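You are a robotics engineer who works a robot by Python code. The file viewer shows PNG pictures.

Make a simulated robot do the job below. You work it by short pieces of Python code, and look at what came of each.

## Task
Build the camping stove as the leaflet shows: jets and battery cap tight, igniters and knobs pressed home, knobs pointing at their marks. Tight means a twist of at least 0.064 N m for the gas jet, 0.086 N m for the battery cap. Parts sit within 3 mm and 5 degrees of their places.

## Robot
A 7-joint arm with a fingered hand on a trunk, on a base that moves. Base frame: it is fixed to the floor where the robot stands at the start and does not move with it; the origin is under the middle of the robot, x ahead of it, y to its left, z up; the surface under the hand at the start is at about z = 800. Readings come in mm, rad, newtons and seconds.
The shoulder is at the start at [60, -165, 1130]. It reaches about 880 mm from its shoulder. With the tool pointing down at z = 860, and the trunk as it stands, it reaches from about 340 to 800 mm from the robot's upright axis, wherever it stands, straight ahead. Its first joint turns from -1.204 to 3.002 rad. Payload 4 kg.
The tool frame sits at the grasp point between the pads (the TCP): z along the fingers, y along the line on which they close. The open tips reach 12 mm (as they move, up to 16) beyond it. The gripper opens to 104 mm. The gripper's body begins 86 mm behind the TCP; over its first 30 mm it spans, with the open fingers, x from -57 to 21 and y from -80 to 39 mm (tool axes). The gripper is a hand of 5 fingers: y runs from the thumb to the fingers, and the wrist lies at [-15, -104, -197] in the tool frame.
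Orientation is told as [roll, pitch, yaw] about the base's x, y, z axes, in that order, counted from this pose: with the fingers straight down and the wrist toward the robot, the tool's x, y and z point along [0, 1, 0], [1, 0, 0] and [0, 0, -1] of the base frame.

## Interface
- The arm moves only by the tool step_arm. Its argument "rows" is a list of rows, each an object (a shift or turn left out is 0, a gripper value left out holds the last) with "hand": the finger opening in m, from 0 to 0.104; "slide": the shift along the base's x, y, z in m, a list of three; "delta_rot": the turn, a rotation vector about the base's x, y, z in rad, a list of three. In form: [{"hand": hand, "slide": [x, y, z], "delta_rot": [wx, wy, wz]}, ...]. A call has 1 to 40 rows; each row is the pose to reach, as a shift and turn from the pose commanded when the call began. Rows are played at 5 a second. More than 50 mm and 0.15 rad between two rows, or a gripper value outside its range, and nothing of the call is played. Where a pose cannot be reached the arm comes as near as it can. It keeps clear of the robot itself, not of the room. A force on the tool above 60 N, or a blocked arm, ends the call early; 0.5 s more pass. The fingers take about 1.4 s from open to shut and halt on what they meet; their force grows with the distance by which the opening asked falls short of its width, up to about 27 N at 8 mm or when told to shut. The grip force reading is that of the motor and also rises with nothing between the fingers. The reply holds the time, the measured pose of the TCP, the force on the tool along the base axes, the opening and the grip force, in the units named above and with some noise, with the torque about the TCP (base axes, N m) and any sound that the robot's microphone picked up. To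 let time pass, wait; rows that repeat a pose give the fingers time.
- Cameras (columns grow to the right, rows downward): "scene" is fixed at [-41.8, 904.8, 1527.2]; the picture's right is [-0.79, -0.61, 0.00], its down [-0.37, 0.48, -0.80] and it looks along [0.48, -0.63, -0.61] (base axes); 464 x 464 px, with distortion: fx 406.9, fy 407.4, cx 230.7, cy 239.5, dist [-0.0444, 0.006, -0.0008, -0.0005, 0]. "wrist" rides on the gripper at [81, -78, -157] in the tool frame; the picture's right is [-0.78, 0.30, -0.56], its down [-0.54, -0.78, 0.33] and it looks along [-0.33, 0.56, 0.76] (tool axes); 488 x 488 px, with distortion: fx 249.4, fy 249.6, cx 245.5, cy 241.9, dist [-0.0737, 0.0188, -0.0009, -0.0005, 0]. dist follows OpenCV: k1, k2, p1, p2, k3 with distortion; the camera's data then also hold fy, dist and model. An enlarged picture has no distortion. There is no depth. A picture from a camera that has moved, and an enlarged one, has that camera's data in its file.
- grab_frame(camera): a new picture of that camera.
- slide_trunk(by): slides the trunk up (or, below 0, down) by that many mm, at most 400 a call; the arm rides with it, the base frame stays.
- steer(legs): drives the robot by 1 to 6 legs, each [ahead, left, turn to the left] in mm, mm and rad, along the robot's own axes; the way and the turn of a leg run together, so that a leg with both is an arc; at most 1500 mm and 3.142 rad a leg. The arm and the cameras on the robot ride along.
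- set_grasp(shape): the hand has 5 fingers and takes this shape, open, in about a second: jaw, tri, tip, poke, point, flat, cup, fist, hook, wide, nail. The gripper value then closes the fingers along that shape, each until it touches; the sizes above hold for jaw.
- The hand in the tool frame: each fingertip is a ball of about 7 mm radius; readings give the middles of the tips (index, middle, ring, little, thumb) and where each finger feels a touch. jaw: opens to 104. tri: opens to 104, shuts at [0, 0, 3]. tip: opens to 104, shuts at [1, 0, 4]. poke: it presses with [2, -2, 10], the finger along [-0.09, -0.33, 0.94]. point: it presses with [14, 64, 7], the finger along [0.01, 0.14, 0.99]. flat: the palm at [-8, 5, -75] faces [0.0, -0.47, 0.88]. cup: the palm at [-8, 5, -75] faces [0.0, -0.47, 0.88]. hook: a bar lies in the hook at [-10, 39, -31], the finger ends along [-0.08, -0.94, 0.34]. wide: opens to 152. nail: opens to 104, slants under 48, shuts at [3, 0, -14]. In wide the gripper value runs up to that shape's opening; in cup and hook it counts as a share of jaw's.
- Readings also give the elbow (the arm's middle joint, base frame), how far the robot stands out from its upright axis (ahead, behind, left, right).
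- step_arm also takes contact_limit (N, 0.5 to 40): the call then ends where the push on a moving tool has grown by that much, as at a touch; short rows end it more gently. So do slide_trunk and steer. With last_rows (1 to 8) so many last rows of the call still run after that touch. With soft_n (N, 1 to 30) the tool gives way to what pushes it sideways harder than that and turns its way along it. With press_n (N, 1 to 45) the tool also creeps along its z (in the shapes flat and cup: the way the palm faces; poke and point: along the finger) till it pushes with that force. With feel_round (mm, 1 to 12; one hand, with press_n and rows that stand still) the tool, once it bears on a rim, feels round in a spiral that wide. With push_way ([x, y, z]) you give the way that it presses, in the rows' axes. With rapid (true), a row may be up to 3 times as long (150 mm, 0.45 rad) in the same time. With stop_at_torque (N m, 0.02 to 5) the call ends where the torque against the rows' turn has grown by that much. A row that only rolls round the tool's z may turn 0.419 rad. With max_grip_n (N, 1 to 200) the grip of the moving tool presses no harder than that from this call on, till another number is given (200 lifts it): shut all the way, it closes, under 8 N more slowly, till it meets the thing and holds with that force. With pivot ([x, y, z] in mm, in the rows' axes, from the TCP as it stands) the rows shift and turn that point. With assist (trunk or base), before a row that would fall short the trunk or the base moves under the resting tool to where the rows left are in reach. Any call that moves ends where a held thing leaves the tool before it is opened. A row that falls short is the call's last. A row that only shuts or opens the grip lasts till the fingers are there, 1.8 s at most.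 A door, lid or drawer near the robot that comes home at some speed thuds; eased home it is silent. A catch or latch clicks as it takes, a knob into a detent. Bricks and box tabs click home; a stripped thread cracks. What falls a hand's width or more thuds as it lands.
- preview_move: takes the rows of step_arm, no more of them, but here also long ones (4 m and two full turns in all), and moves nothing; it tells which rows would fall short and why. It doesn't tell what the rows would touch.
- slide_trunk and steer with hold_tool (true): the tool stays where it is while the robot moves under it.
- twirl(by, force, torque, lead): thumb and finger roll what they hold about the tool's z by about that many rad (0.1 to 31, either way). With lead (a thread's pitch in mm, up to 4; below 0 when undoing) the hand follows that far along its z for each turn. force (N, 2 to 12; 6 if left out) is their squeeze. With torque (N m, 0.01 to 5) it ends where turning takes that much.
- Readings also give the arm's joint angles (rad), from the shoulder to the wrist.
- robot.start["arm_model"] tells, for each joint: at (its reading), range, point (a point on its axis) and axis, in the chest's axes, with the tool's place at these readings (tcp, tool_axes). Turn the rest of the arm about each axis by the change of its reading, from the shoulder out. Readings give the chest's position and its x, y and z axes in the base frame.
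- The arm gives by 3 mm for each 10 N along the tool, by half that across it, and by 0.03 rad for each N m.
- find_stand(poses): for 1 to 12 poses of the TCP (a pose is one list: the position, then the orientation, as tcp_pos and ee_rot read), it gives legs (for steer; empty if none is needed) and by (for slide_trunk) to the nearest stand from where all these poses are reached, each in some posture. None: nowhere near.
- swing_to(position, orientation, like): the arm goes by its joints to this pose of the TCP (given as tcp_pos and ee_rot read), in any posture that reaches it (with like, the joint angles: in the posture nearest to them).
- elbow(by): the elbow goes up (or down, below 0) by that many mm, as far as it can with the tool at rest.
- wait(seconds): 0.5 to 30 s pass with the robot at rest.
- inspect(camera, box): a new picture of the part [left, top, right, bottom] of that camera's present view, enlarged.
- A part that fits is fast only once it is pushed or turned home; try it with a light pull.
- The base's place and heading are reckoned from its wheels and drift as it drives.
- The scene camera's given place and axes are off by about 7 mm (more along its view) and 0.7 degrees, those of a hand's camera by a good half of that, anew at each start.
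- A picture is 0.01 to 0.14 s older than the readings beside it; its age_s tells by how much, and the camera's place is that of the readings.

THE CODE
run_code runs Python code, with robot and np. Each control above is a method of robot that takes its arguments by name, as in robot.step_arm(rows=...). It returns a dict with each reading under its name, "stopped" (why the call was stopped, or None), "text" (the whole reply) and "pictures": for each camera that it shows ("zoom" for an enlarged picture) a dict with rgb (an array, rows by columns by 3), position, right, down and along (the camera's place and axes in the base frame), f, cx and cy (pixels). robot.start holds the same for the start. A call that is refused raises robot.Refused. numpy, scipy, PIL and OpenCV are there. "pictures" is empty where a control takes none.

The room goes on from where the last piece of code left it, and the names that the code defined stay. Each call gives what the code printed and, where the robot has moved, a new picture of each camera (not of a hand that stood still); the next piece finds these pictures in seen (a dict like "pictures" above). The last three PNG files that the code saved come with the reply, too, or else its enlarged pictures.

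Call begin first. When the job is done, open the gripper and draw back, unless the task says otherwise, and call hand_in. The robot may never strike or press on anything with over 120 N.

Request:
begin()

```text
The code runs in /workdir/runs/start0.
time: 0.0
tcp_pos: [466.9, -233.8, 1128.6]
ee_rot: [0.0, 0.004, 0.0]
ft_force: [-0.4, 0.5, 0.1]
torque: [0.03, -0.04, 0.01]
width: 103.7
gripper_force: 0.0
shape: jaw
fingertips: [[6.1, 58.0, 3.3], [-11.0, 59.5, 4.2], [-27.9, 58.5, -0.3], [-43.6, 56.1, -18.9], [-0.3, -59.4, 1.9]]
joint angles: [-0.105, 2.22, 0.447, 2.082, 1.817, -1.009, 0.817]
elbow: [98.3, -433.1, 1338.5]
trunk travel left (down, up): [-625.0, 285.0]
robot x, y, heading: [0.5, 0.7, 0.0]
stands out: [543.0, 240.0, 240.0, 516.0]
chest position: [3.6, -4.5, 1130.6]
chest axes: [[1.0, 0.0, -0.0014], [0.0, 1.0, 0.0031], [0.0014, -0.0031, 1.0]]
at 0 s; pictures: scene, wrist
```

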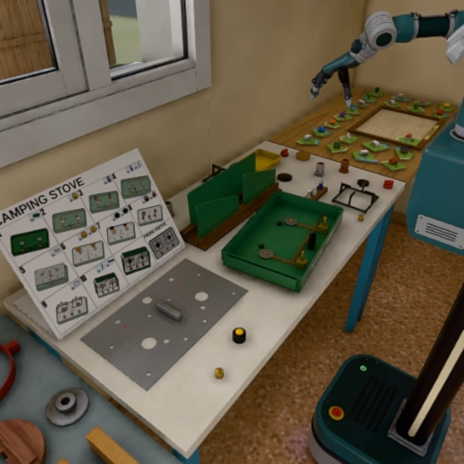

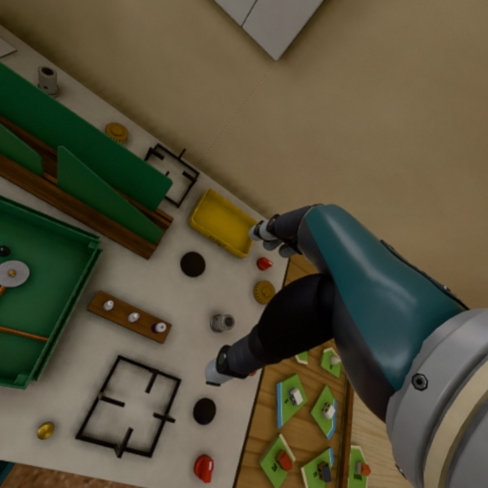

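```python
import numpy as np, cv2
from PIL import Image
print(robot.start.keys())
for k,v in robot.start['pictures'].items():
    print(k,{a:b for a,b in v.items() if a!='rgb'})
print(robot.start['arm_model'])
def save(p,name):
    Image.fromarray(p['rgb'].astype(np.uint8)).save(name)
r=robot.inspect(camera='scene',box=[0,140,190,345])
print(r['text'])
print({a:b for a,b in r['pictures']['zoom'].items() if a!='rgb'}, r['pictures']['zoom']['rgb'].shape)
```

```text
dict_keys(['stopped', 'text', 'time', 'tcp_pos', 'ee_rot', 'ft_force', 'torque', 'width', 'gripper_force', 'shape', 'fingertips', 'joint angles', 'elbow', 'trunk travel left (down, up)', 'robot x, y, heading', 'stands out', 'chest position', 'chest axes', 'pictures', 'arm_model'])
scene {'position': array([ -41.8,  904.8, 1527.2]), 'right': array([-0.7939, -0.6081,  0.    ]), 'down': array([-0.3681,  0.4806, -0.796 ]), 'along': array([ 0.484 , -0.6319, -0.6053]), 'f': 406.9, 'cx': 230.7, 'cy': 239.5, 'fy': 407.4, 'dist': array([-0.0444,  0.006 , -0.0008, -0.0005,  0.    ]), 'model': 'radial', 'age_s': 0.113}
wrist {'position': array([ 389.4, -151.9, 1285.9]), 'right': array([ 0.2956, -0.7771,  0.5556]), 'down': array([-0.7776, -0.5337, -0.3327]), 'along': array([ 0.5551, -0.3336, -0.762 ]), 'f': 249.4, 'cx': 245.5, 'cy': 241.9, 'fy': 249.6, 'dist': array([-0.0737,  0.0188, -0.0009, -0.0005,  0.    ]), 'model': 'radial', 'age_s': 0.041}
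{'at': [-0.10542, 2.22023, 0.44628, 2.08148, 1.81776, -1.00828, 0.81716], 'range': [[-1.15192, 2.96706], [-0.40143, 2.56563], [-2.56563, 2.56563], [0.03491, 2.51327], [-2.86234, 2.86234], [-2.00713, 2.00713], [-3.00197, 3.00197]], 'point': [[58.4, -91.5, 0.3], [58.4, -161.5, 0.5], [64.8, -242.5, 62.1], [98.4, -426.4, 210.8], [188.8, -374.5, 215.6], [359.2, -240.3, 198.4], [392.4, -240.5, 154.5]], 'axis': [[0.0, -1.0, 0.0031], [-0.9946, 0.0003, 0.1038], [0.0628, -0.7945, 0.604], [-0.3548, 0.5479, 0.7576], [0.7831, 0.6168, -0.0793], [0.582, -0.6819, 0.443], [0.603, -0.0037, -0.7977]], 'slides': [False, False, False, False, False, False, False], 'tcp': [463.9, -226.3, 1.2], 'tool_axes': [[-0.0004, 1.0, -0.0049], [1.0, 0.0004, 0.0015], [0.0015, -0.0049, -1.0]]}
2.23 times; it has an f, cx and cy of its own
{'position': array([ -41.8,  904.8, 1527.2]), 'right': array([-0.7939, -0.6081,  0.    ]), 'down': array([-0.3681,  0.4806, -0.796 ]), 'along': array([ 0.484 , -0.6319, -0.6053]), 'f': 907.1, 'cx': 538.7, 'cy': 224.7, 'age_s': 0.113} (464, 464, 3)
at 0 s; pictures: 002_zoom.png
```

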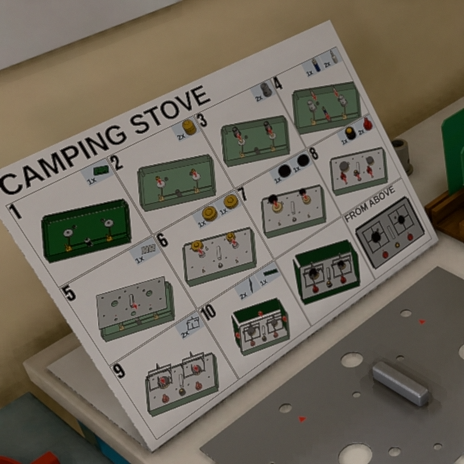

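```python
def zoom(cam,box):
    r=robot.inspect(camera=cam,box=[int(b) for b in box]); return r['pictures']['zoom']
def mosaic(ims,name,cols=2):
    ims=[i['rgb'] if isinstance(i,dict) else i for i in ims]
    h=max(i.shape[0] for i in ims); w=max(i.shape[1] for i in ims)
    rows=(len(ims)+cols-1)//cols
    M=np.zeros((rows*h,cols*w,3),np.uint8)
    for k,i in enumerate(ims):
        M[(k//cols)*h:(k//cols)*h+i.shape[0],(k%cols)*w:(k%cols)*w+i.shape[1]]=i
    Image.fromarray(M).save(name)
Z=[zoom('scene',b) for b in ([0,195,77,272],[45,175,122,252],[90,155,167,232],[15,245,92,322],[65,220,142,297],[105,200,182,277])]
up=lambda p,s=2: cv2.resize(p['rgb'],None,fx=s,fy=s,interpolation=cv2.INTER_CUBIC)
mosaic([up(z,1.6) for z in Z[:2]],'a.png');mosaic([up(z,1.6) for z in Z[2:4]],'b.png');mosaic([up(z,1.6) for z in Z[4:]],'c.png')
```

```text
at 0 s; pictures: a.png, b.png, c.png
```

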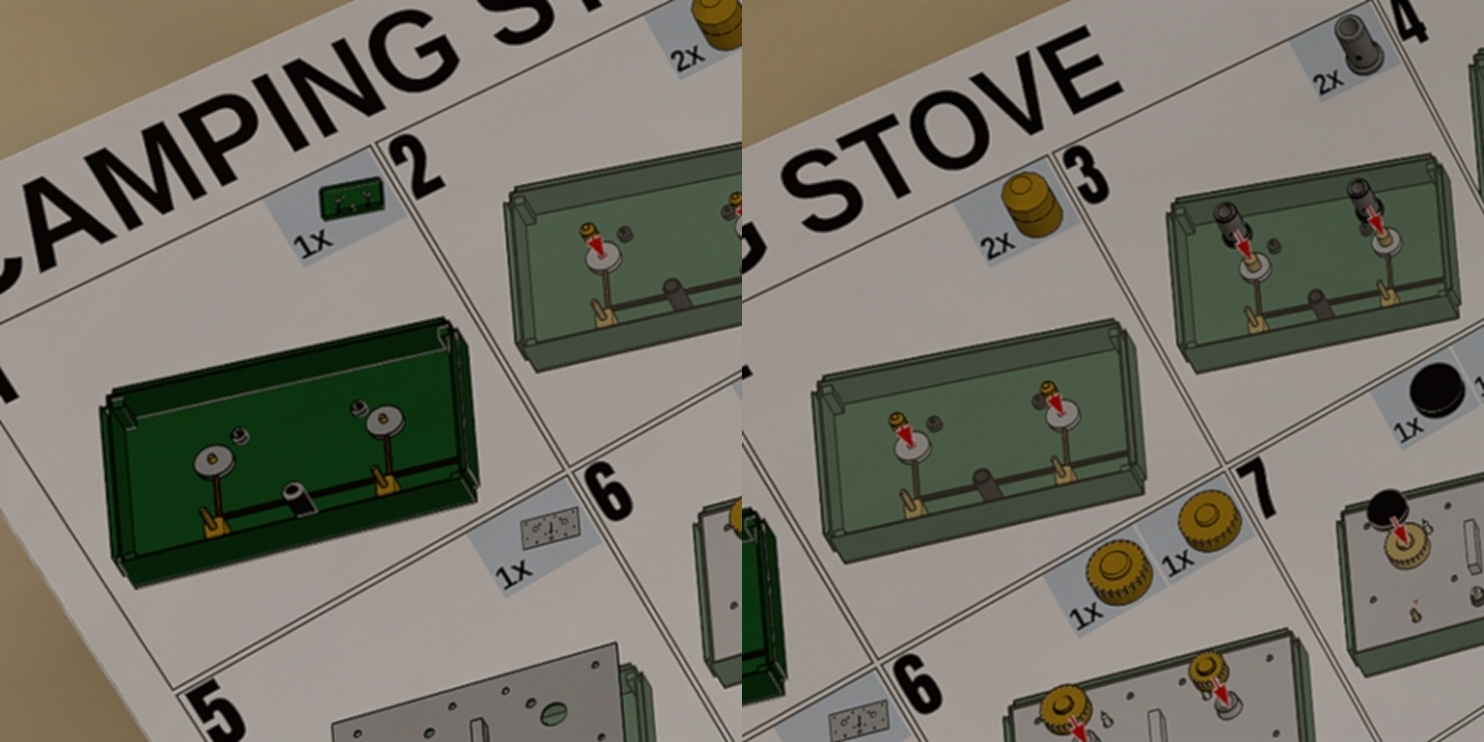

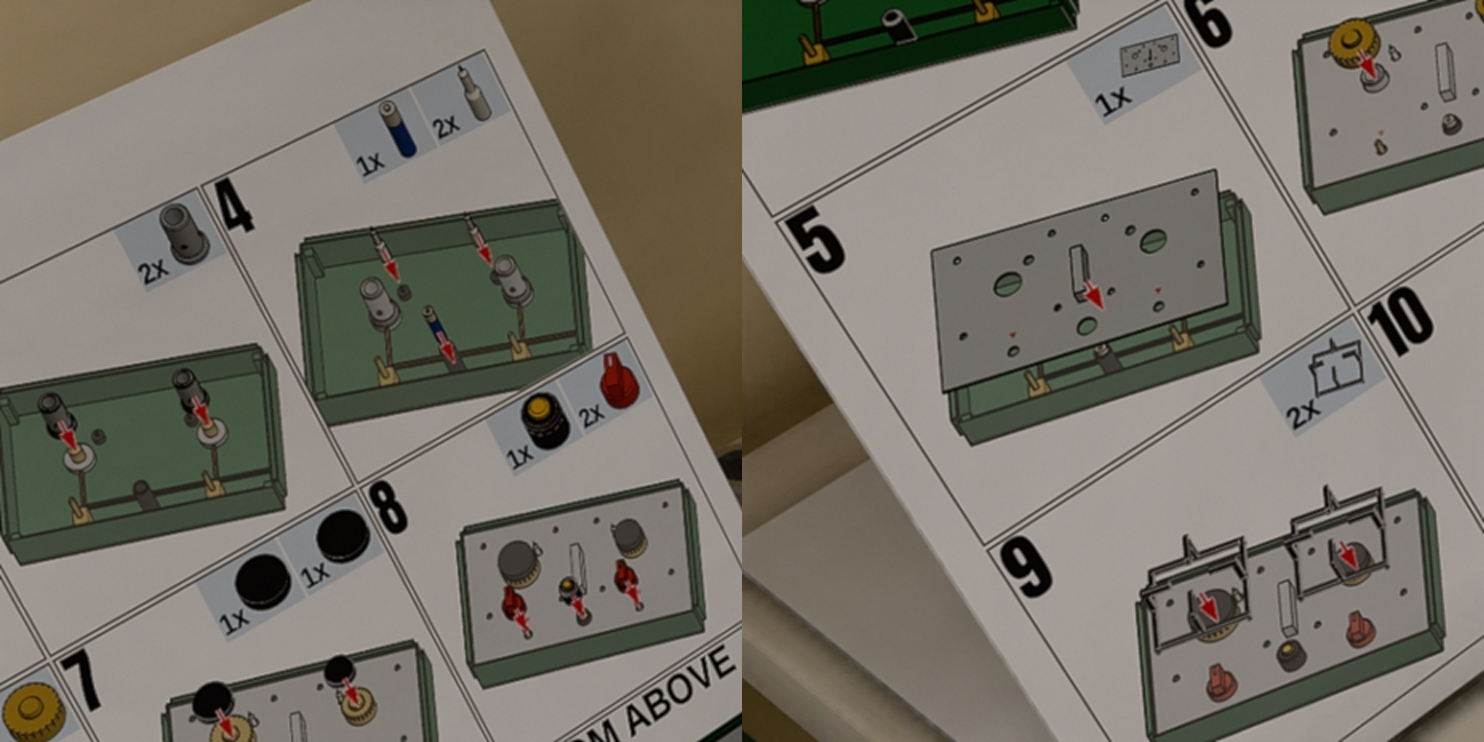

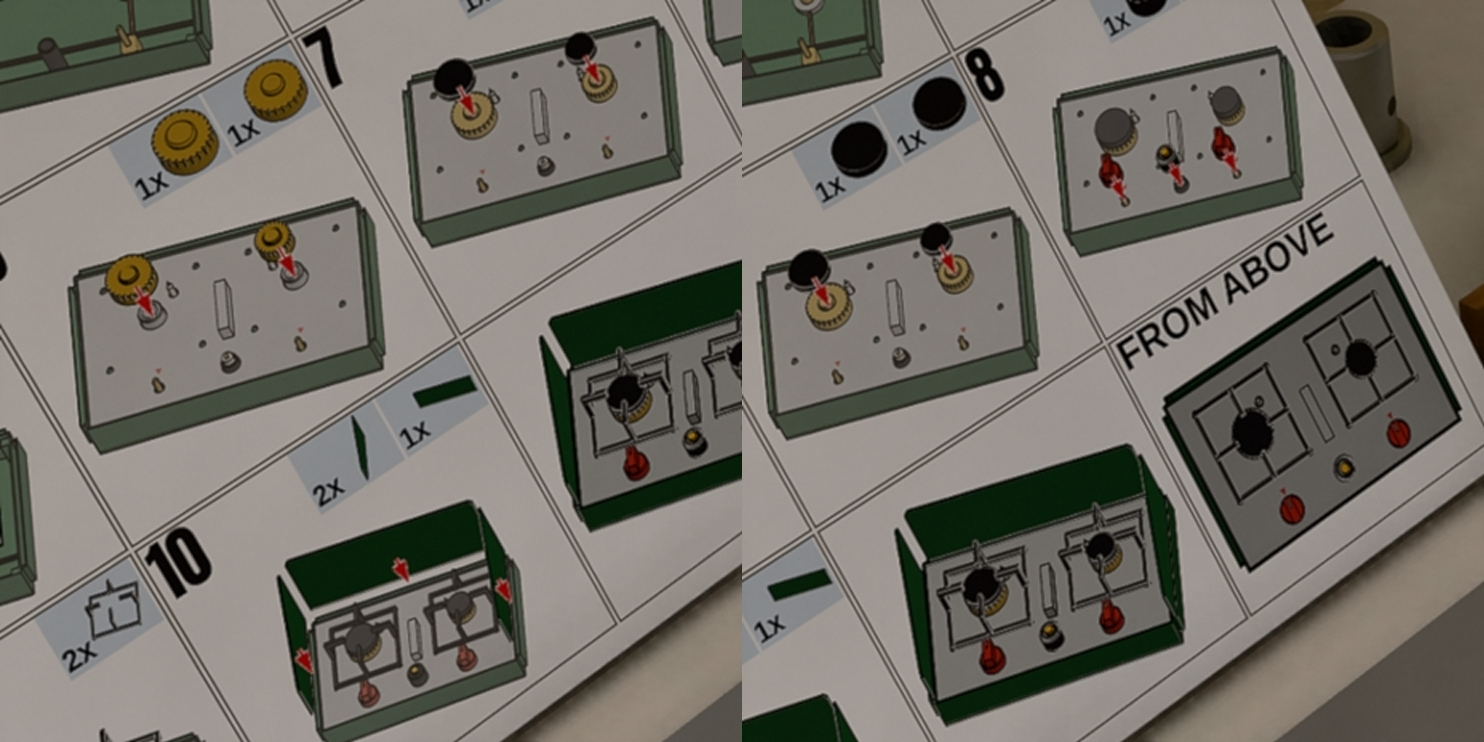

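```python
Z=[zoom('scene',b) for b in ([215,185,345,315],[255,130,405,280],[170,135,300,265],[80,250,260,430])]
mosaic([up(z,1.6) for z in Z[:2]],'a.png');mosaic([up(z,1.6) for z in Z[2:4]],'b.png')
Z=[zoom('wrist',b) for b in ([0,40,244,284],[50,244,294,488])]
mosaic([up(z,1.6) for z in Z[:2]],'c.png')
```

```text
at 0 s; pictures: a.png, b.png, c.png
```

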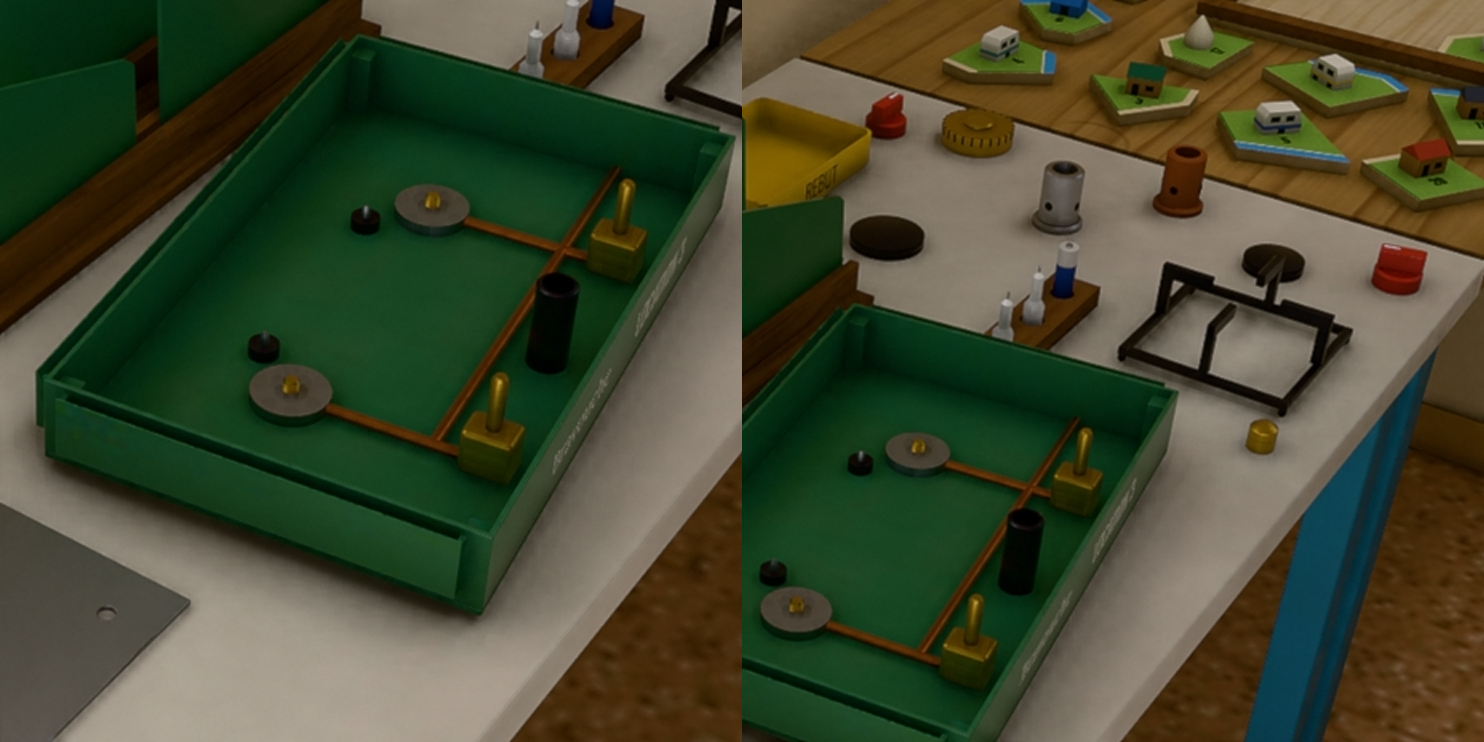

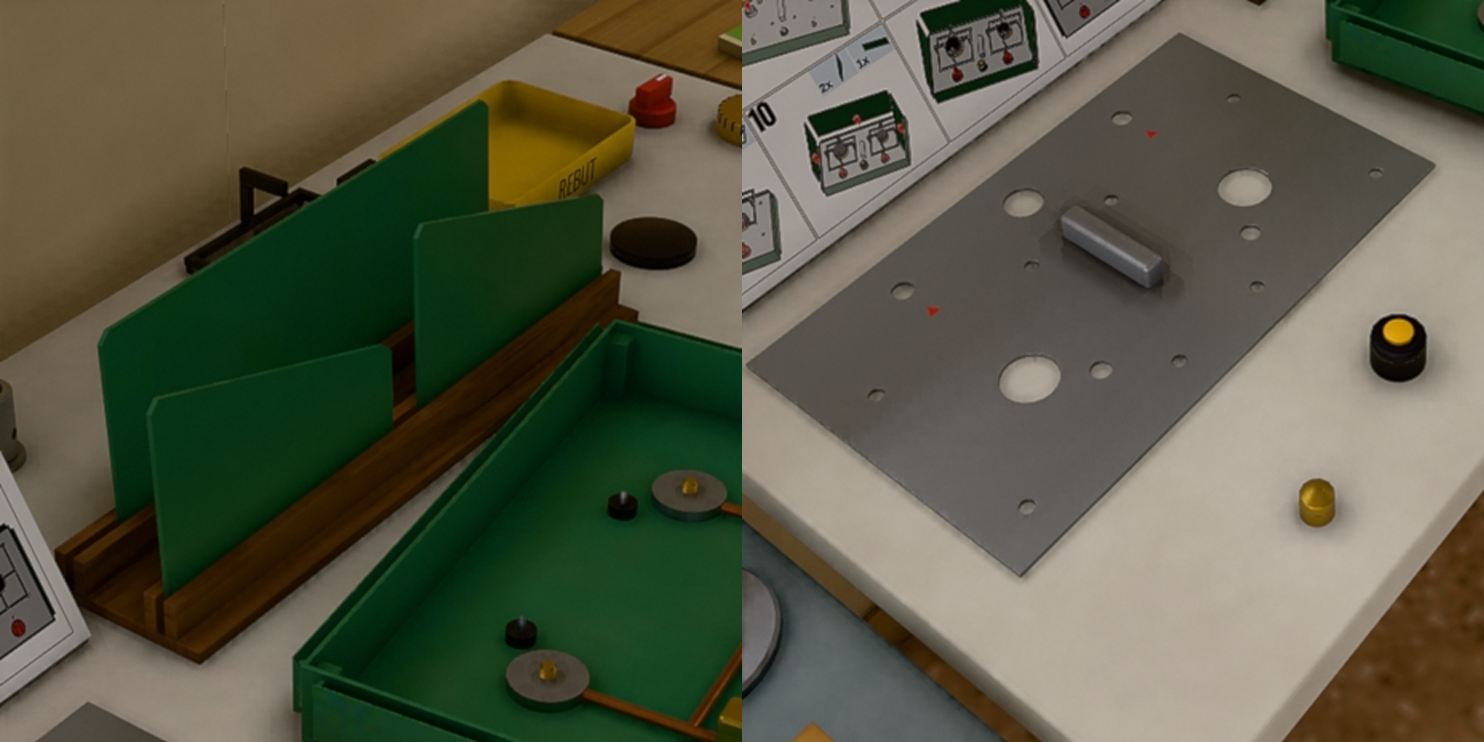

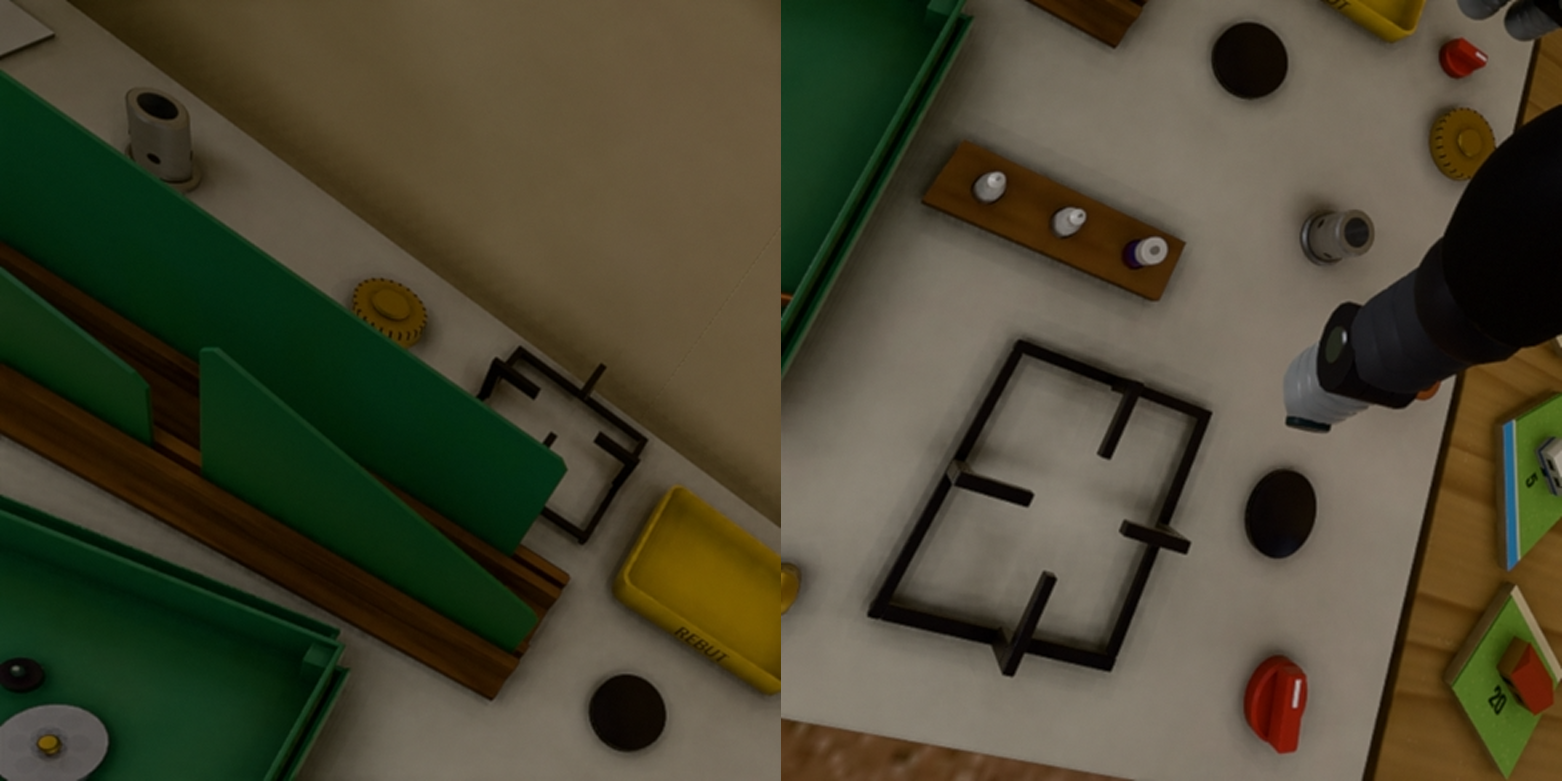

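```python
import time
from scipy.spatial.transform import Rotation as Rot
def ray(p,u,v):
    fy=p.get('fy',p['f'])
    if 'dist' in p and p['dist'] is not None:
        K=np.array([[p['f'],0,p['cx']],[0,fy,p['cy']],[0,0,1]])
        x,y=cv2.undistortPointsIter(np.array([[[u,v]]],float),K,np.array(p['dist'],float),None,None,(3,50,1e-9))[0,0]
    else:
        x=(u-p['cx'])/p['f'];y=(v-p['cy'])/fy
    d=x*np.array(p['right'])+y*np.array(p['down'])+np.array(p['along'])
    return np.array(p['position'],float),d/np.linalg.norm(d)
def onz(p,u,v,z=800):
    o,d=ray(p,u,v); return o+d*(z-o[2])/d[2]
def proj(p,X):
    X=np.atleast_2d(np.array(X,float))-p['position']
    x=X@p['right']/(X@p['along']);y=X@p['down']/(X@p['along'])
    if 'dist' in p and p['dist'] is not None:
        k1,k2,p1,p2,k3=p['dist'];r2=x*x+y*y;s=1+k1*r2+k2*r2*r2+k3*r2**3
        x,y=x*s+2*p1*x*y+p2*(r2+2*x*x),y*s+p1*(r2+2*y*y)+2*p2*x*y
    return np.stack([x*p['f']+p['cx'],y*p.get('fy',p['f'])+p['cy']],-1).squeeze()
def tri(obs):
    A=np.zeros((3,3));b=np.zeros(3);R=[]
    for p,u,v in obs:
        o,d=ray(p,u,v);M=np.eye(3)-np.outer(d,d);A+=M;b+=M@o;R.append((o,M))
    X=np.linalg.solve(A,b);return X,[float(np.linalg.norm(M@(X-o))) for o,M in R]
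np.set_printoptions(precision=2,suppress=True,linewidth=160)
S0=robot.start['pictures']['scene'];W0=robot.start['pictures']['wrist']
for n,(u,v) in dict(jetL=(219,375),cap=(239,339),jetR=(360,220),plate1=(80,339),plate2=(186,258),plate3=(248,290),plate4=(147,389),tFL=(188,449),tFR=(406,183),tBR=(266,141),tBL=(3,301),caseFL=(299,292),caseBL=(223,265),orange=(344,171),tube=(319,174),knob=(388,186)).items(): print(n,onz(S0,u,v))
for n,(u,v) in dict(jetR=(45,431),tube=(217,323),tubeB=(49,91),headS=(117,133),capL=(193,264),capS=(204,411),knob1=(203,469),knob2=(263,264),headL=(264,292),grate1=(130,406),grate2=(170,178),ign1=(108,306),ign2=(132,318),batt=(157,328)).items(): print(n,onz(W0,u,v))
print(tri([(S0,360,218),(W0,45,431)]),tri([(S0,388,184),(W0,203,469)]))
```

```text
jetL [278.41 526.34 800.  ]
cap [301.23 426.33 800.  ]
jetR [ 276.4  -184.14  800.  ]
plate1 [584.   645.06 800.  ]
plate2 [586.83 288.99 800.  ]
plate3 [376.01 287.01 800.  ]
plate4 [372.2  639.79 800.  ]
tFL [226.55 678.91 800.  ]
tFR [ 238.14 -513.6   800.  ]
tBR [ 847.19 -508.2   800.  ]
tBL [836.02 691.83 800.  ]
caseFL [269.19 214.59 800.  ]
caseBL [486.53 249.57 800.  ]
orange [ 458.56 -459.11  800.  ]
tube [ 523.07 -378.64  800.  ]
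knob [ 282.99 -450.96  800.  ]
jetR [ 282.68 -183.64  800.  ]
tube [ 527.59 -369.65  800.  ]
tubeB [776.02 162.97 800.  ]
headS [789.67  18.76 800.  ]
capL [ 615.79 -267.83  800.  ]
capS [ 370.8  -407.77  800.  ]
knob1 [ 287.72 -442.9   800.  ]
knob2 [ 716.75 -433.13  800.  ]
headL [ 648.74 -459.75  800.  ]
grate1 [ 341.99 -277.2   800.  ]
grate2 [ 771.82 -127.71  800.  ]
ign1 [ 465.62 -166.45  800.  ]
ign2 [ 465.14 -211.89  800.  ]
batt [ 468.2  -260.15  800.  ]
(array([ 281.  , -184.57,  805.28]), [3.032033869340483, 3.032033869340539]) (array([ 286.02, -439.34,  810.9 ]), [4.449320127172047, 4.449320127172031])
at 0 s; pictures: none, as the robot has not moved
```

```python
R0=np.array([[0,1,0],[1,0,0],[0,0,-1.]]).T
def Rm(rpy): return Rot.from_euler('xyz',rpy).as_matrix()@R0
def rpy(R): return Rot.from_matrix(R@R0.T).as_euler('xyz')
class St: pass
st=St(); st.r=robot.start; st.hand=0.104
def upd(r):
    st.r=r; return r
def P(): return np.array(st.r['tcp_pos'],float)
def RR(): return Rm(st.r['ee_rot'])
def brief(r=None):
    r=r or st.r
    print('t',r['time'],'p',r['tcp_pos'],'rot',r['ee_rot'],'F',r['ft_force'],'T',r['torque'],'w',r['width'],'g',r['gripper_force'],'stop',r['stopped'])
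r=upd(robot.set_grasp(shape='tip'));print(r['text'])
for h in (0.06,0.03,0.015,0.0):
    r=upd(robot.step_arm(rows=[{'hand':h}]*2));print(h,r['width'],r['fingertips'],r['tcp_pos'])
print(r['text'])
print(r.keys())
```

```text
time: 0.9
tcp_pos: [466.7, -233.5, 1129.0]
ee_rot: [0.0, 0.004, 0.0]
ft_force: [0.1, -0.6, 0.3]
torque: [-0.01, 0.0, 0.02]
width: 102.9
gripper_force: 0.0
shape: tip
fingertips: [[1.5, 57.8, 3.0], [-8.8, -4.1, -42.5], [-24.6, -7.9, -50.2], [-36.8, -9.3, -55.9], [-0.3, -59.4, 1.9]]
joint angles: [-0.106, 2.222, 0.447, 2.08, 1.82, -1.009, 0.817]
elbow: [99.4, -429.5, 1337.0]
trunk travel left (down, up): [-625.0, 285.0]
robot x, y, heading: [0.5, 0.7, 0.0]
stands out: [534.0, 240.0, 240.0, 516.0]
chest position: [3.5, -4.5, 1130.6]
chest axes: [[1.0, 0.0, -0.0014], [0.0, 1.0, 0.0031], [0.0014, -0.0031, 1.0]]
0.06 58.5 [[0.5, 37.0, 4.3], [-8.6, -3.6, -47.8], [-24.1, -6.8, -55.5], [-35.4, -8.1, -61.7], [0.5, -37.5, 3.8]] [466.9, -231.5, 1128.7]
0.03 25.3 [[-0.2, 20.8, 4.1], [-8.6, -3.6, -47.8], [-24.1, -6.8, -55.5], [-35.4, -8.1, -61.7], [-0.2, -22.4, 3.2]] [467.0, -231.6, 1128.7]
0.015 13.5 [[0.5, 13.6, 4.5], [-8.6, -3.6, -47.8], [-24.1, -6.8, -55.5], [-36.6, -8.4, -61.4], [0.0, -14.0, 3.7]] [467.0, -231.6, 1128.7]
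0.0 0.0 [[1.9, 1.7, 4.6], [-9.0, -2.6, -50.6], [-25.2, -6.7, -59.3], [-35.7, -7.5, -65.2], [-2.8, -5.1, 2.3]] [467.0, -231.6, 1128.7]
time: 6.8
tcp_pos: [467.0, -231.6, 1128.7]
ee_rot: [0.0, 0.004, 0.0]
ft_force: [0.1, 0.3, -0.7]
mean force: [0.18, 0.08, 0.21]
torque: [-0.01, 0.02, 0.02]
width: 0.0
gripper_force: 26.7
shape: tip
fingertips: [[1.9, 1.7, 4.6], [-9.0, -2.6, -50.6], [-25.2, -6.7, -59.3], [-35.7, -7.5, -65.2], [-2.8, -5.1, 2.3]]
joint angles: [-0.105, 2.224, 0.449, 2.082, 1.822, -1.011, 0.82]
elbow: [99.4, -429.5, 1337.0]
joints allow a turn about the tool's z of: [1.92, -2.793]
trunk travel left (down, up): [-625.0, 285.0]
robot x, y, heading: [0.5, 0.7, 0.0]
stands out: [509.0, 240.0, 240.0, 515.0]
chest position: [3.6, -4.5, 1130.6]
chest axes: [[1.0, 0.0, -0.0014], [0.0, 1.0, 0.0031], [0.0014, -0.0031, 1.0]]
dict_keys(['stopped', 'text', 'time', 'tcp_pos', 'ee_rot', 'ft_force', 'mean force', 'torque', 'width', 'gripper_force', 'shape', 'fingertips', 'joint angles', 'elbow', "joints allow a turn about the tool's z of", 'trunk travel left (down, up)', 'robot x, y, heading', 'stands out', 'chest position', 'chest axes', 'pictures'])
at 7 s; pictures: scene, wrist
```

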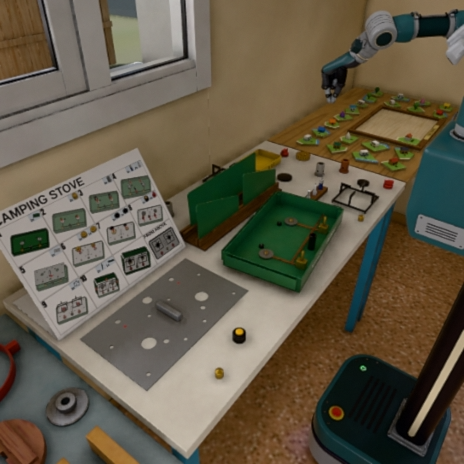

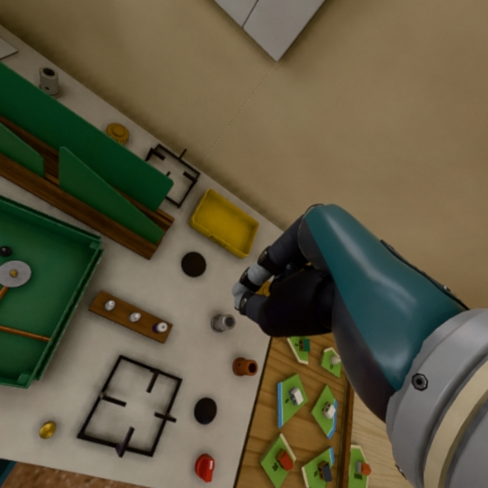

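```python
def mkrows(pos,R=None,hand=None,step=40,rstep=0.12,p0=None,R_0=None):
    p0=P() if p0 is None else p0; R_0=RR() if R_0 is None else R_0
    d=np.array(pos,float)-p0
    w=np.zeros(3) if R is None else Rot.from_matrix(R@R_0.T).as_rotvec()
    n=max(1,int(np.ceil(max(np.linalg.norm(d)/step,np.linalg.norm(w)/rstep))))
    rows=[]
    for i in range(1,n+1):
        row={'slide':(d*i/n/1000).tolist(),'delta_rot':(w*i/n).tolist()}
        if hand is not None: row['hand']=hand/1000
        rows.append(row)
    return rows
def go(pos,R=None,hand=None,step=40,rstep=0.12,fix=0,quiet=False,**kw):
    if R is not None and np.ndim(R)==1: R=Rm(R)
    rows=mkrows(pos,R,hand,step,rstep)
    assert len(rows)<=40,len(rows)
    r=upd(robot.step_arm(rows=rows,**kw))
    for i in range(fix):
        if r['stopped']: break
        e=np.array(pos)-P(); ew=0 if R is None else np.linalg.norm(Rot.from_matrix(R@RR().T).as_rotvec())
        if np.linalg.norm(e)<0.35 and ew<0.004: break
        r=upd(robot.step_arm(rows=mkrows(pos,R),**kw))
    if not quiet or r['stopped']: brief()
    extra=[l for l in r['text'].split('\n') if any(k in l for k in ('sound','short','touch','heard','click','thud'))]
    if extra and (not quiet or any('sound' in l or 'short' in l for l in extra)): print('   ',extra)
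    return r
def rel(d,**kw): return go(P()+np.array(d,float),**kw)
def prev(pos,R):
    if np.ndim(R)==1: R=Rm(R)
    r=robot.preview_move(rows=mkrows(pos,R,step=100,rstep=0.3)); return r['text']
print(onz(S0,266,253,815),onz(S0,291,220.5,815),onz(S0,313,236,860))
for pos,yaw in [([400,140,830],0),([400,-30,830],0),([310,50,880],0),([281,-184,810],0),([281,526,810],0),([281,526,810],1.0),([480,465,815],0),([480,465,815],1.57),([480,465,815],-1.57),([776,163,830],0),([772,-128,830],0),([717,-433,815],0),([288,-443,815],0)]:
    print(pos,yaw,prev(pos,[0,0,yaw]))
```

```text
[412.42 150.83 815.  ] [438.79 -28.53 815.  ] [321.91  58.33 860.  ]
[400, 140, 830] 0 would fall short: row 3, 4, 5 (row 3: joint 1, 2 at its end (1 is at the shoulder); short by 10.0 mm and 0.0 rad; another posture of the arm reaches the last pose; with assist the robot looks for a place from which the rows are in reach)
fingertips at the last pose, as now bent (base frame): [[402.0, 142.0, 827.0], [396.0, 131.0, 885.0], [392.0, 115.0, 892.0], [392.0, 104.0, 897.0], [394.0, 138.0, 828.0]]
[400, -30, 830] 0 would fall short: row 4 (row 4: joint 1, 2 at its end (1 is at the shoulder); short by 45.0 mm and 0.0 rad; another posture of the arm reaches the last pose; with assist the robot looks for a place from which the rows are in reach)
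fingertips at the last pose, as now bent (base frame): [[402.0, -28.0, 827.0], [396.0, -39.0, 885.0], [392.0, -55.0, 892.0], [392.0, -66.0, 897.0], [394.0, -32.0, 828.0]]
[310, 50, 880] 0 would fall short: row 3, 4, 5 (row 3: joint 4 at its end (1 is at the shoulder); short by 42.0 mm and 0.0 rad; another posture of the arm reaches the last pose; with assist the robot looks for a place from which the rows are in reach)
fingertips at the last pose, as now bent (base frame): [[312.0, 52.0, 877.0], [306.0, 41.0, 935.0], [302.0, 25.0, 942.0], [302.0, 14.0, 947.0], [304.0, 48.0, 878.0]]
[281, -184, 810] 0 would fall short: row 2, 3, 4 (row 2: joint 4 at its end (1 is at the shoulder); short by 35.0 mm and 0.0 rad; the last pose is in reach with the trunk moved by 100.0 mm; with assist the robot looks for a place from which the rows are in reach)
fingertips at the last pose, as now bent (base frame): [[283.0, -182.0, 807.0], [277.0, -193.0, 865.0], [273.0, -209.0, 872.0], [273.0, -220.0, 877.0], [275.0, -186.0, 808.0]]
[281, 526, 810] 0 would fall short: row 3, 4, 5, 6, 7, 8, 9 (row 3: joint 1, 2 at its end (1 is at the shoulder); short by 29.0 mm and 0.0 rad; no clear posture reaches the last pose from here; it does with the base 0.0 mm ahead and 300.0 to the left; with assist the robot looks for a place from which the rows are in reach)
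fingertips at the last pose, as now bent (base frame): [[283.0, 528.0, 807.0], [277.0, 517.0, 865.0], [273.0, 501.0, 872.0], [273.0, 490.0, 877.0], [275.0, 524.0, 808.0]]
[281, 526, 810] 1.0 would fall short: row 4, 5, 6, 7, 8, 9 (row 4: joint 1, 2 at its end (1 is at the shoulder); short by 83.0 mm and 0.105 rad; no clear posture reaches the last pose from here; it does with the base 0.0 mm ahead and 200.0 to the left; with assist the robot looks for a place from which the rows are in reach)
fingertips at the last pose, as now bent (base frame): [[280.0, 529.0, 807.0], [286.0, 518.0, 865.0], [297.0, 506.0, 872.0], [306.0, 500.0, 878.0], [279.0, 520.0, 808.0]]
[480, 465, 815] 0 would fall short: row 3, 4, 5, 6, 7, 8 (row 3: joint 1, 2 at its end (1 is at the shoulder); short by 38.0 mm and 0.0 rad; no clear posture reaches the last pose from here; it does with the base 0.0 mm ahead and 200.0 to the left; with assist the robot looks for a place from which the rows are in reach)
fingertips at the last pose, as now bent (base frame): [[482.0, 467.0, 812.0], [476.0, 456.0, 870.0], [472.0, 440.0, 877.0], [472.0, 429.0, 882.0], [474.0, 463.0, 813.0]]
[480, 465, 815] 1.57 would fall short: row 4, 5, 6, 7, 8 (row 4: joint 1, 2 at its end (1 is at the shoulder); short by 76.0 mm and 0.157 rad; no clear posture reaches the last pose from here; it does with the base 71.0 mm ahead and 71.0 to the left; with assist the robot looks for a place from which the rows are in reach)
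fingertips at the last pose, as now bent (base frame): [[477.0, 468.0, 812.0], [488.0, 461.0, 870.0], [504.0, 457.0, 877.0], [515.0, 457.0, 882.0], [481.0, 460.0, 813.0]]
[480, 465, 815] -1.57 would fall short: row 3, 4, 5, 6, 7, 8 (row 3: joint 1, 2 at its end (1 is at the shoulder); short by 86.0 mm and 0.175 rad; no clear posture reaches the last pose from here; it does with the base 0.0 mm ahead and 300.0 to the left; with assist the robot looks for a place from which the rows are in reach)
fingertips at the last pose, as now bent (base frame): [[481.0, 462.0, 812.0], [470.0, 468.0, 870.0], [454.0, 472.0, 877.0], [443.0, 472.0, 882.0], [477.0, 470.0, 813.0]]
[776, 163, 830] 0 would fall short: row 3, 4, 5, 6 (row 3: joint 1, 2 at its end (1 is at the shoulder); short by 30.0 mm and 0.0 rad; no clear posture reaches the last pose from here; it does with the base 100.0 mm ahead and 0.0 to the left; with assist the robot looks for a place from which the rows are in reach)
fingertips at the last pose, as now bent (base frame): [[778.0, 165.0, 827.0], [772.0, 154.0, 885.0], [768.0, 138.0, 892.0], [768.0, 127.0, 897.0], [770.0, 161.0, 828.0]]
[772, -128, 830] 0 would fall short: row 4, 5 (row 4: joint 1, 2 at its end (1 is at the shoulder); short by 37.0 mm and 0.0 rad; another posture of the arm reaches the last pose; with assist the robot looks for a place from which the rows are in reach)
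fingertips at the last pose, as now bent (base frame): [[774.0, -126.0, 827.0], [768.0, -137.0, 885.0], [764.0, -153.0, 892.0], [764.0, -164.0, 897.0], [766.0, -130.0, 828.0]]
[717, -433, 815] 0 would fall short: row 5 (row 5: joint 1, 5 at its end (1 is at the shoulder); short by 52.0 mm and 0.0 rad; another posture of the arm reaches the last pose; with assist the robot looks for a place from which the rows are in reach)
fingertips at the last pose, as now bent (base frame): [[719.0, -431.0, 812.0], [713.0, -442.0, 870.0], [709.0, -458.0, 877.0], [709.0, -469.0, 882.0], [711.0, -435.0, 813.0]]
[288, -443, 815] 0 every row is in reach
fingertips at the last pose, as now bent (base frame): [[290.0, -441.0, 812.0], [284.0, -452.0, 870.0], [280.0, -468.0, 877.0], [280.0, -479.0, 882.0], [282.0, -445.0, 813.0]]
at 7 s; pictures: scene, wrist
```

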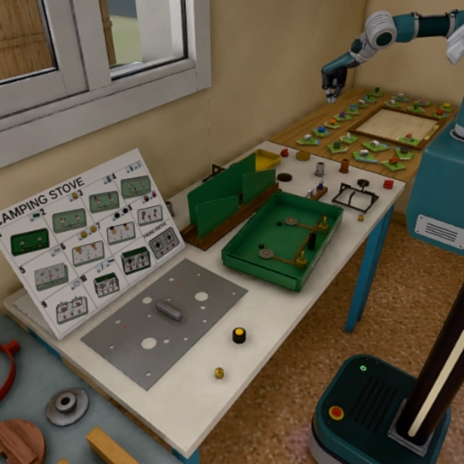

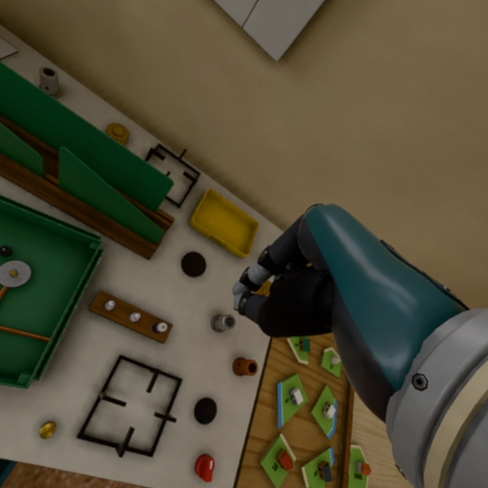

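```python
AM=robot.start['arm_model']
q0=np.array(AM['at']);QR=np.array(AM['range']);JP=np.array(AM['point']);JA=np.array(AM['axis']);JA/=np.linalg.norm(JA,axis=1)[:,None]
T0p=np.array(AM['tcp']);T0R=np.array(AM['tool_axes']).T
def fk(q):
    R=np.eye(3);t=np.zeros(3);pts=[];axs=[]
    for i in range(7):
        pts.append(R@JP[i]+t);axs.append(R@JA[i])
        a=JA[i];th=q[i]-q0[i]
        K=np.array([[0,-a[2],a[1]],[a[2],0,-a[0]],[-a[1],a[0],0]])
        Ri=np.eye(3)+np.sin(th)*K+(1-np.cos(th))*K@K
        t=R@(JP[i]-Ri@JP[i])+t;R=R@Ri
    return R@T0p+t,R@T0R,np.array(pts),np.array(axs)
QM=QR.mean(1);QH=(QR[:,1]-QR[:,0])/2
def ik(p,R,q,it=60,ns=0.3):
    q=np.array(q,float)
    for k in range(it):
        pp,Rc,pts,axs=fk(q)
        e=np.r_[(p-pp)/300,Rot.from_matrix(R@Rc.T).as_rotvec()]
        J=np.vstack([np.cross(axs,pp-pts).T/300,axs.T])
        Ji=J.T@np.linalg.inv(J@J.T+1e-4*np.eye(6))
        u=(q-QM)/QH
        g=-ns*u**5/QH if k<it-8 else np.zeros(7)
        dq=Ji@e+(np.eye(7)-Ji@J)@g
        m=np.abs(dq).max()
        if m>0.3:dq*=0.3/m
        q=np.clip(q+dq,QR[:,0],QR[:,1])
    pp,Rc,pts,axs=fk(q)
    err=np.linalg.norm(p-pp)+300*np.linalg.norm(Rot.from_matrix(R@Rc.T).as_rotvec())
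    return q,err,np.minimum(q-QR[:,0],QR[:,1]-q).min(),pts
print(fk(q0)[0],fk(np.zeros(7)))
rng=np.random.default_rng(0)
def allik(p,R,n=12):
    S=[]
    for i in range(n):
        q,e,m,pts=ik(np.array(p,float),R,QM+QH*rng.uniform(-.8,.8,7),it=80)
        if e<1 and not any(np.abs(q-s[0]).max()<0.4 for s in S): S.append((q,m,pts[3]))
    return sorted(S,key=lambda s:-s[1])
t=time.time()
for p in ([450,-100,-300],[450,-100,-450],[550,-200,-300],[400,100,-400]):
    print(p)
    for s in allik(p,R0): print('  ',s[0],round(s[1],2),s[2])
print(time.time()-t)
```

```text
[ 463.9 -226.3    1.2] (array([  24.37, -149.43, -879.99]), array([[ 0. ,  0.8, -0.6],
       [ 1. , -0. , -0. ],
       [-0. , -0.6, -0.8]]), array([[  58.4 ,  -91.5 ,    0.3 ],
       [  58.4 , -161.5 ,    0.5 ],
       [  58.54, -161.84, -101.46],
       [  78.87, -162.58, -339.47],
       [  59.07, -162.9 , -441.92],
       [  59.42, -163.63, -659.5 ],
       [  59.51, -163.82, -714.54]]), array([[ 0., -1.,  0.],
       [-1., -0., -0.],
       [ 0., -0., -1.],
       [-0., -1.,  0.],
       [ 0., -0., -1.],
       [-0., -1.,  0.],
       [ 0., -0., -1.]]))
[450, -100, -300]
   [ 1.05  0.92 -1.38  2.29 -2.58  1.45 -1.78] 0.22 [ 251.97 -421.56 -103.91]
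   [-1.15  2.47  0.69  2.29  0.64 -1.03  1.99] 0.0 [ 315.15 -362.44   98.96]
[450, -100, -450]
   [-0.02  0.32 -0.4   2.02 -0.01 -1.29  0.51] 0.5 [  69.76 -261.61 -324.84]
   [ 0.81  0.84 -1.52  2.02  0.21 -1.19  1.46] 0.5 [ 233.69 -402.24 -164.78]
[550, -200, -300]
   [ 1.26  1.06 -1.52  1.95  0.79 -1.06  1.09] 0.57 [ 232.69 -449.31  -52.3 ]
   [ 0.91  1.01 -1.07  1.95 -2.41  1.2  -2.22] 0.45 [ 218.19 -440.78 -111.17]
   [ 0.38  0.41 -0.15  1.95  0.35 -1.6   0.28] 0.41 [ 192.58 -295.5  -282.41]
   [-1.06  2.35  0.54  1.95  0.79 -0.64  1.62] 0.09 [ 282.46 -395.12  106.39]
[400, 100, -400]
   [ 1.05  0.26 -1.75  1.97  0.36 -1.64  1.79] 0.37 [ 346.84 -229.46 -167.38]
   [ 1.39  0.14 -2.08  1.97 -2.56  1.47 -1.02] 0.3 [ 390.6  -190.36  -68.9 ]
   [ 0.52  0.22 -1.24  1.97 -0.05 -1.72  1.24] 0.28 [ 231.9  -217.61 -287.16]
   [ 0.07 -0.06 -0.81  1.97  2.7   1.59 -2.44] 0.16 [  96.9  -128.18 -336.26]
1.9448318481445312
at 7 s; pictures: none, as the robot has not moved
```

```python
QN=np.array([0.8,0.85,-1.5,2.0,0.2,-1.2,1.46])
def best(p,R,seeds=None):
    b=(None,-1,None)
    for s in (seeds or [QN]):
        q,e,m,pts=ik(np.array(p,float),R,s,it=50)
        if e<1 and m>b[1]: b=(q,m,pts[3])
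    return b
for dz in (-350,-450):
  for yaw in (-1.57,-0.8,0,0.8,1.57):
    print('dz',dz,'yaw',yaw,' y=',list(range(300,-701,-100)))
    for x in (300,400,500,600,700,800):
        print('   x',x,' '.join('%5.2f'%best([x,y,dz],Rm([0,0,yaw]))[1] for y in range(300,-701,-100)))
```

```text
dz -350 yaw -1.57  y= [300, 200, 100, 0, -100, -200, -300, -400, -500, -600, -700]
   x 300 -1.00 -1.00 -1.00 -1.00 -1.00 -1.00  0.02  0.21  0.40  0.67  0.83
   x 400 -1.00 -1.00 -1.00 -1.00 -1.00  0.06  0.09  0.25  0.49  0.72  0.90
   x 500 -1.00 -1.00  0.11  0.08  0.15  0.16  0.16  0.27  0.44  0.64  0.73
   x 600 -1.00 -1.00 -1.00  0.07  0.12  0.16  0.23  0.34  0.50  0.57 -1.00
   x 700 -1.00 -1.00 -1.00 -1.00 -1.00  0.34  0.42  0.26 -1.00 -1.00 -1.00
   x 800 -1.00 -1.00 -1.00 -1.00 -1.00 -1.00 -1.00 -1.00 -1.00 -1.00 -1.00
dz -350 yaw -0.8  y= [300, 200, 100, 0, -100, -200, -300, -400, -500, -600, -700]
   x 300 -1.00 -1.00 -1.00 -1.00  0.00 -1.00 -1.00  0.13  0.37  0.64  0.67
   x 400 -1.00  0.09  0.17  0.16  0.08  0.19  0.22  0.35  0.57  0.87  0.96
   x 500 -1.00  0.12  0.14  0.16  0.20  0.32  0.52  0.65  0.86  1.16  0.85
   x 600 -1.00 -1.00  0.27  0.28  0.34  0.44  0.60  0.79  0.98  0.87 -1.00
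   x 700 -1.00 -1.00 -1.00  0.42  0.52  0.61  0.73  0.89  0.59 -1.00 -1.00
   x 800 -1.00 -1.00 -1.00 -1.00 -1.00 -1.00 -1.00 -1.00 -1.00 -1.00 -1.00
dz -350 yaw 0  y= [300, 200, 100, 0, -100, -200, -300, -400, -500, -600, -700]
   x 300  0.02 -1.00 -1.00  0.03 -1.00 -1.00  0.05  0.28  0.58  0.64  0.80
   x 400  0.07  0.24  0.25  0.25  0.14  0.15  0.26  0.47  0.76  0.57  0.32
   x 500  0.06  0.38  0.46  0.54  0.45  0.45  0.55  0.74  1.02  0.87 -1.00
   x 600 -1.00  0.30  0.59  0.72  0.81  0.82  0.91  1.10  1.07  0.48 -1.00
   x 700 -1.00  0.01  0.42  0.68  0.90  1.08  1.09  0.85  0.14 -1.00 -1.00
   x 800 -1.00 -1.00 -1.00 -1.00  0.31  0.30 -1.00 -1.00 -1.00 -1.00 -1.00
dz -350 yaw 0.8  y= [300, 200, 100, 0, -100, -200, -300, -400, -500, -600, -700]
   x 300  0.25  0.41  0.17  0.02 -1.00  0.08  0.28  0.55  0.55  0.73 -1.00
   x 400  0.29  0.59  0.42  0.29  0.26  0.34  0.51  0.68  0.43  0.37 -1.00
   x 500  0.27  0.56  0.73  0.61  0.59  0.66  0.82  0.78  0.64 -1.00 -1.00
   x 600  0.12  0.45  0.73  0.97  0.98  1.05  1.02  0.88  0.28 -1.00 -1.00
   x 700 -1.00  0.08  0.49  0.73  0.91  0.86  0.60 -1.00 -1.00 -1.00 -1.00
   x 800 -1.00 -1.00 -1.00 -1.00 -1.00 -1.00 -1.00 -1.00 -1.00 -1.00 -1.00
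dz -350 yaw 1.57  y= [300, 200, 100, 0, -100, -200, -300, -400, -500, -600, -700]
   x 300  0.34  0.53  0.32  0.20  0.20  0.30  0.49  0.59  0.50  0.40 -1.00
   x 400  0.34  0.63  0.62  0.52  0.51  0.60  0.74  0.63  0.54 -1.00 -1.00
   x 500  0.24  0.55  0.82  0.90  0.89  0.87  0.77  0.59  0.31 -1.00 -1.00
   x 600 -1.00  0.32  0.61  0.84  0.85  0.73  0.58 -1.00 -1.00 -1.00 -1.00
   x 700 -1.00 -1.00 -1.00 -1.00 -1.00 -1.00 -1.00 -1.00 -1.00 -1.00 -1.00
   x 800 -1.00 -1.00 -1.00 -1.00 -1.00 -1.00 -1.00 -1.00 -1.00 -1.00 -1.00
dz -450 yaw -1.57  y= [300, 200, 100, 0, -100, -200, -300, -400, -500, -600, -700]
   x 300 -1.00 -1.00 -1.00 -1.00 -1.00 -1.00  0.12  0.42  0.58  0.77  1.04
   x 400 -1.00 -1.00 -1.00 -1.00  0.03  0.03  0.16  0.39  0.63  0.87  0.96
   x 500 -1.00 -1.00  0.02  0.01  0.04  0.10  0.23  0.40  0.60  0.82  0.24
   x 600 -1.00 -1.00 -1.00  0.22  0.18  0.23  0.35  0.50  0.70 -1.00 -1.00
   x 700 -1.00 -1.00 -1.00 -1.00 -1.00 -1.00 -1.00 -1.00 -1.00 -1.00 -1.00
   x 800 -1.00 -1.00 -1.00 -1.00 -1.00 -1.00 -1.00 -1.00 -1.00 -1.00 -1.00
dz -450 yaw -0.8  y= [300, 200, 100, 0, -100, -200, -300, -400, -500, -600, -700]
   x 300 -1.00  0.03  0.16  0.18  0.04  0.19  0.22  0.35  0.57  0.87  0.96
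   x 400 -1.00  0.02 -1.00 -1.00  0.12  0.33  0.43  0.55  0.76  1.06  0.98
   x 500 -1.00  0.06  0.17  0.19  0.28  0.45  0.67  0.84  1.05  1.11  0.52
   x 600 -1.00 -1.00  0.25  0.41  0.47  0.59  0.76  0.96  1.02  0.55 -1.00
   x 700 -1.00 -1.00 -1.00  0.25  0.56  0.77  0.82  0.63 -1.00 -1.00 -1.00
   x 800 -1.00 -1.00 -1.00 -1.00 -1.00 -1.00 -1.00 -1.00 -1.00 -1.00 -1.00
dz -450 yaw 0  y= [300, 200, 100, 0, -100, -200, -300, -400, -500, -600, -700]
   x 300  0.07  0.25  0.28  0.27  0.16  0.17  0.28  0.49  0.35  0.71  0.76
   x 400  0.07  0.38  0.41  0.46  0.37  0.37  0.47  0.66  0.94  0.83 -1.00
   x 500  0.01  0.35  0.61  0.70  0.64  0.65  0.74  0.93  1.07  0.76 -1.00
   x 600 -1.00  0.23  0.53  0.79  1.00  1.00  1.10  1.12  0.83 -1.00 -1.00
   x 700 -1.00 -1.00  0.29  0.58  0.80  0.97  0.85  0.52 -1.00 -1.00 -1.00
   x 800 -1.00 -1.00 -1.00 -1.00 -1.00 -1.00 -1.00 -1.00 -1.00 -1.00 -1.00
dz -450 yaw 0.8  y= [300, 200, 100, 0, -100, -200, -300, -400, -500, -600, -700]
   x 300  0.29  0.58  0.39  0.26  0.23  0.31  0.48  0.68  0.91  0.89 -1.00
   x 400  0.29  0.58  0.61  0.49  0.47  0.54  0.70  0.48  0.30  0.52 -1.00
   x 500  0.22  0.52  0.80  0.80  0.78  0.84  0.98  0.71  0.67 -1.00 -1.00
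   x 600 -1.00  0.37  0.66  0.89  0.99  1.06  0.96  0.69 -1.00 -1.00 -1.00
   x 700 -1.00 -1.00  0.30  0.60  0.67  0.54 -1.00 -1.00 -1.00 -1.00 -1.00
   x 800 -1.00 -1.00 -1.00 -1.00 -1.00 -1.00 -1.00 -1.00 -1.00 -1.00 -1.00
dz -450 yaw 1.57  y= [300, 200, 100, 0, -100, -200, -300, -400, -500, -600, -700]
   x 300  0.35  0.63  0.52  0.42  0.41  0.28  0.54  0.49  0.39  0.40 -1.00
   x 400  0.30  0.59  0.80 -1.00 -1.00  0.37  0.65  0.66  0.65 -1.00 -1.00
   x 500  0.14  0.48  0.75  0.98  0.30  0.52  0.66  0.73 -1.00 -1.00 -1.00
   x 600 -1.00 -1.00  0.49  0.73  0.86  0.64  0.29 -1.00 -1.00 -1.00 -1.00
   x 700 -1.00 -1.00 -1.00 -1.00 -1.00 -1.00 -1.00 -1.00 -1.00 -1.00 -1.00
   x 800 -1.00 -1.00 -1.00 -1.00 -1.00 -1.00 -1.00 -1.00 -1.00 -1.00 -1.00
at 7 s; pictures: none, as the robot has not moved
```

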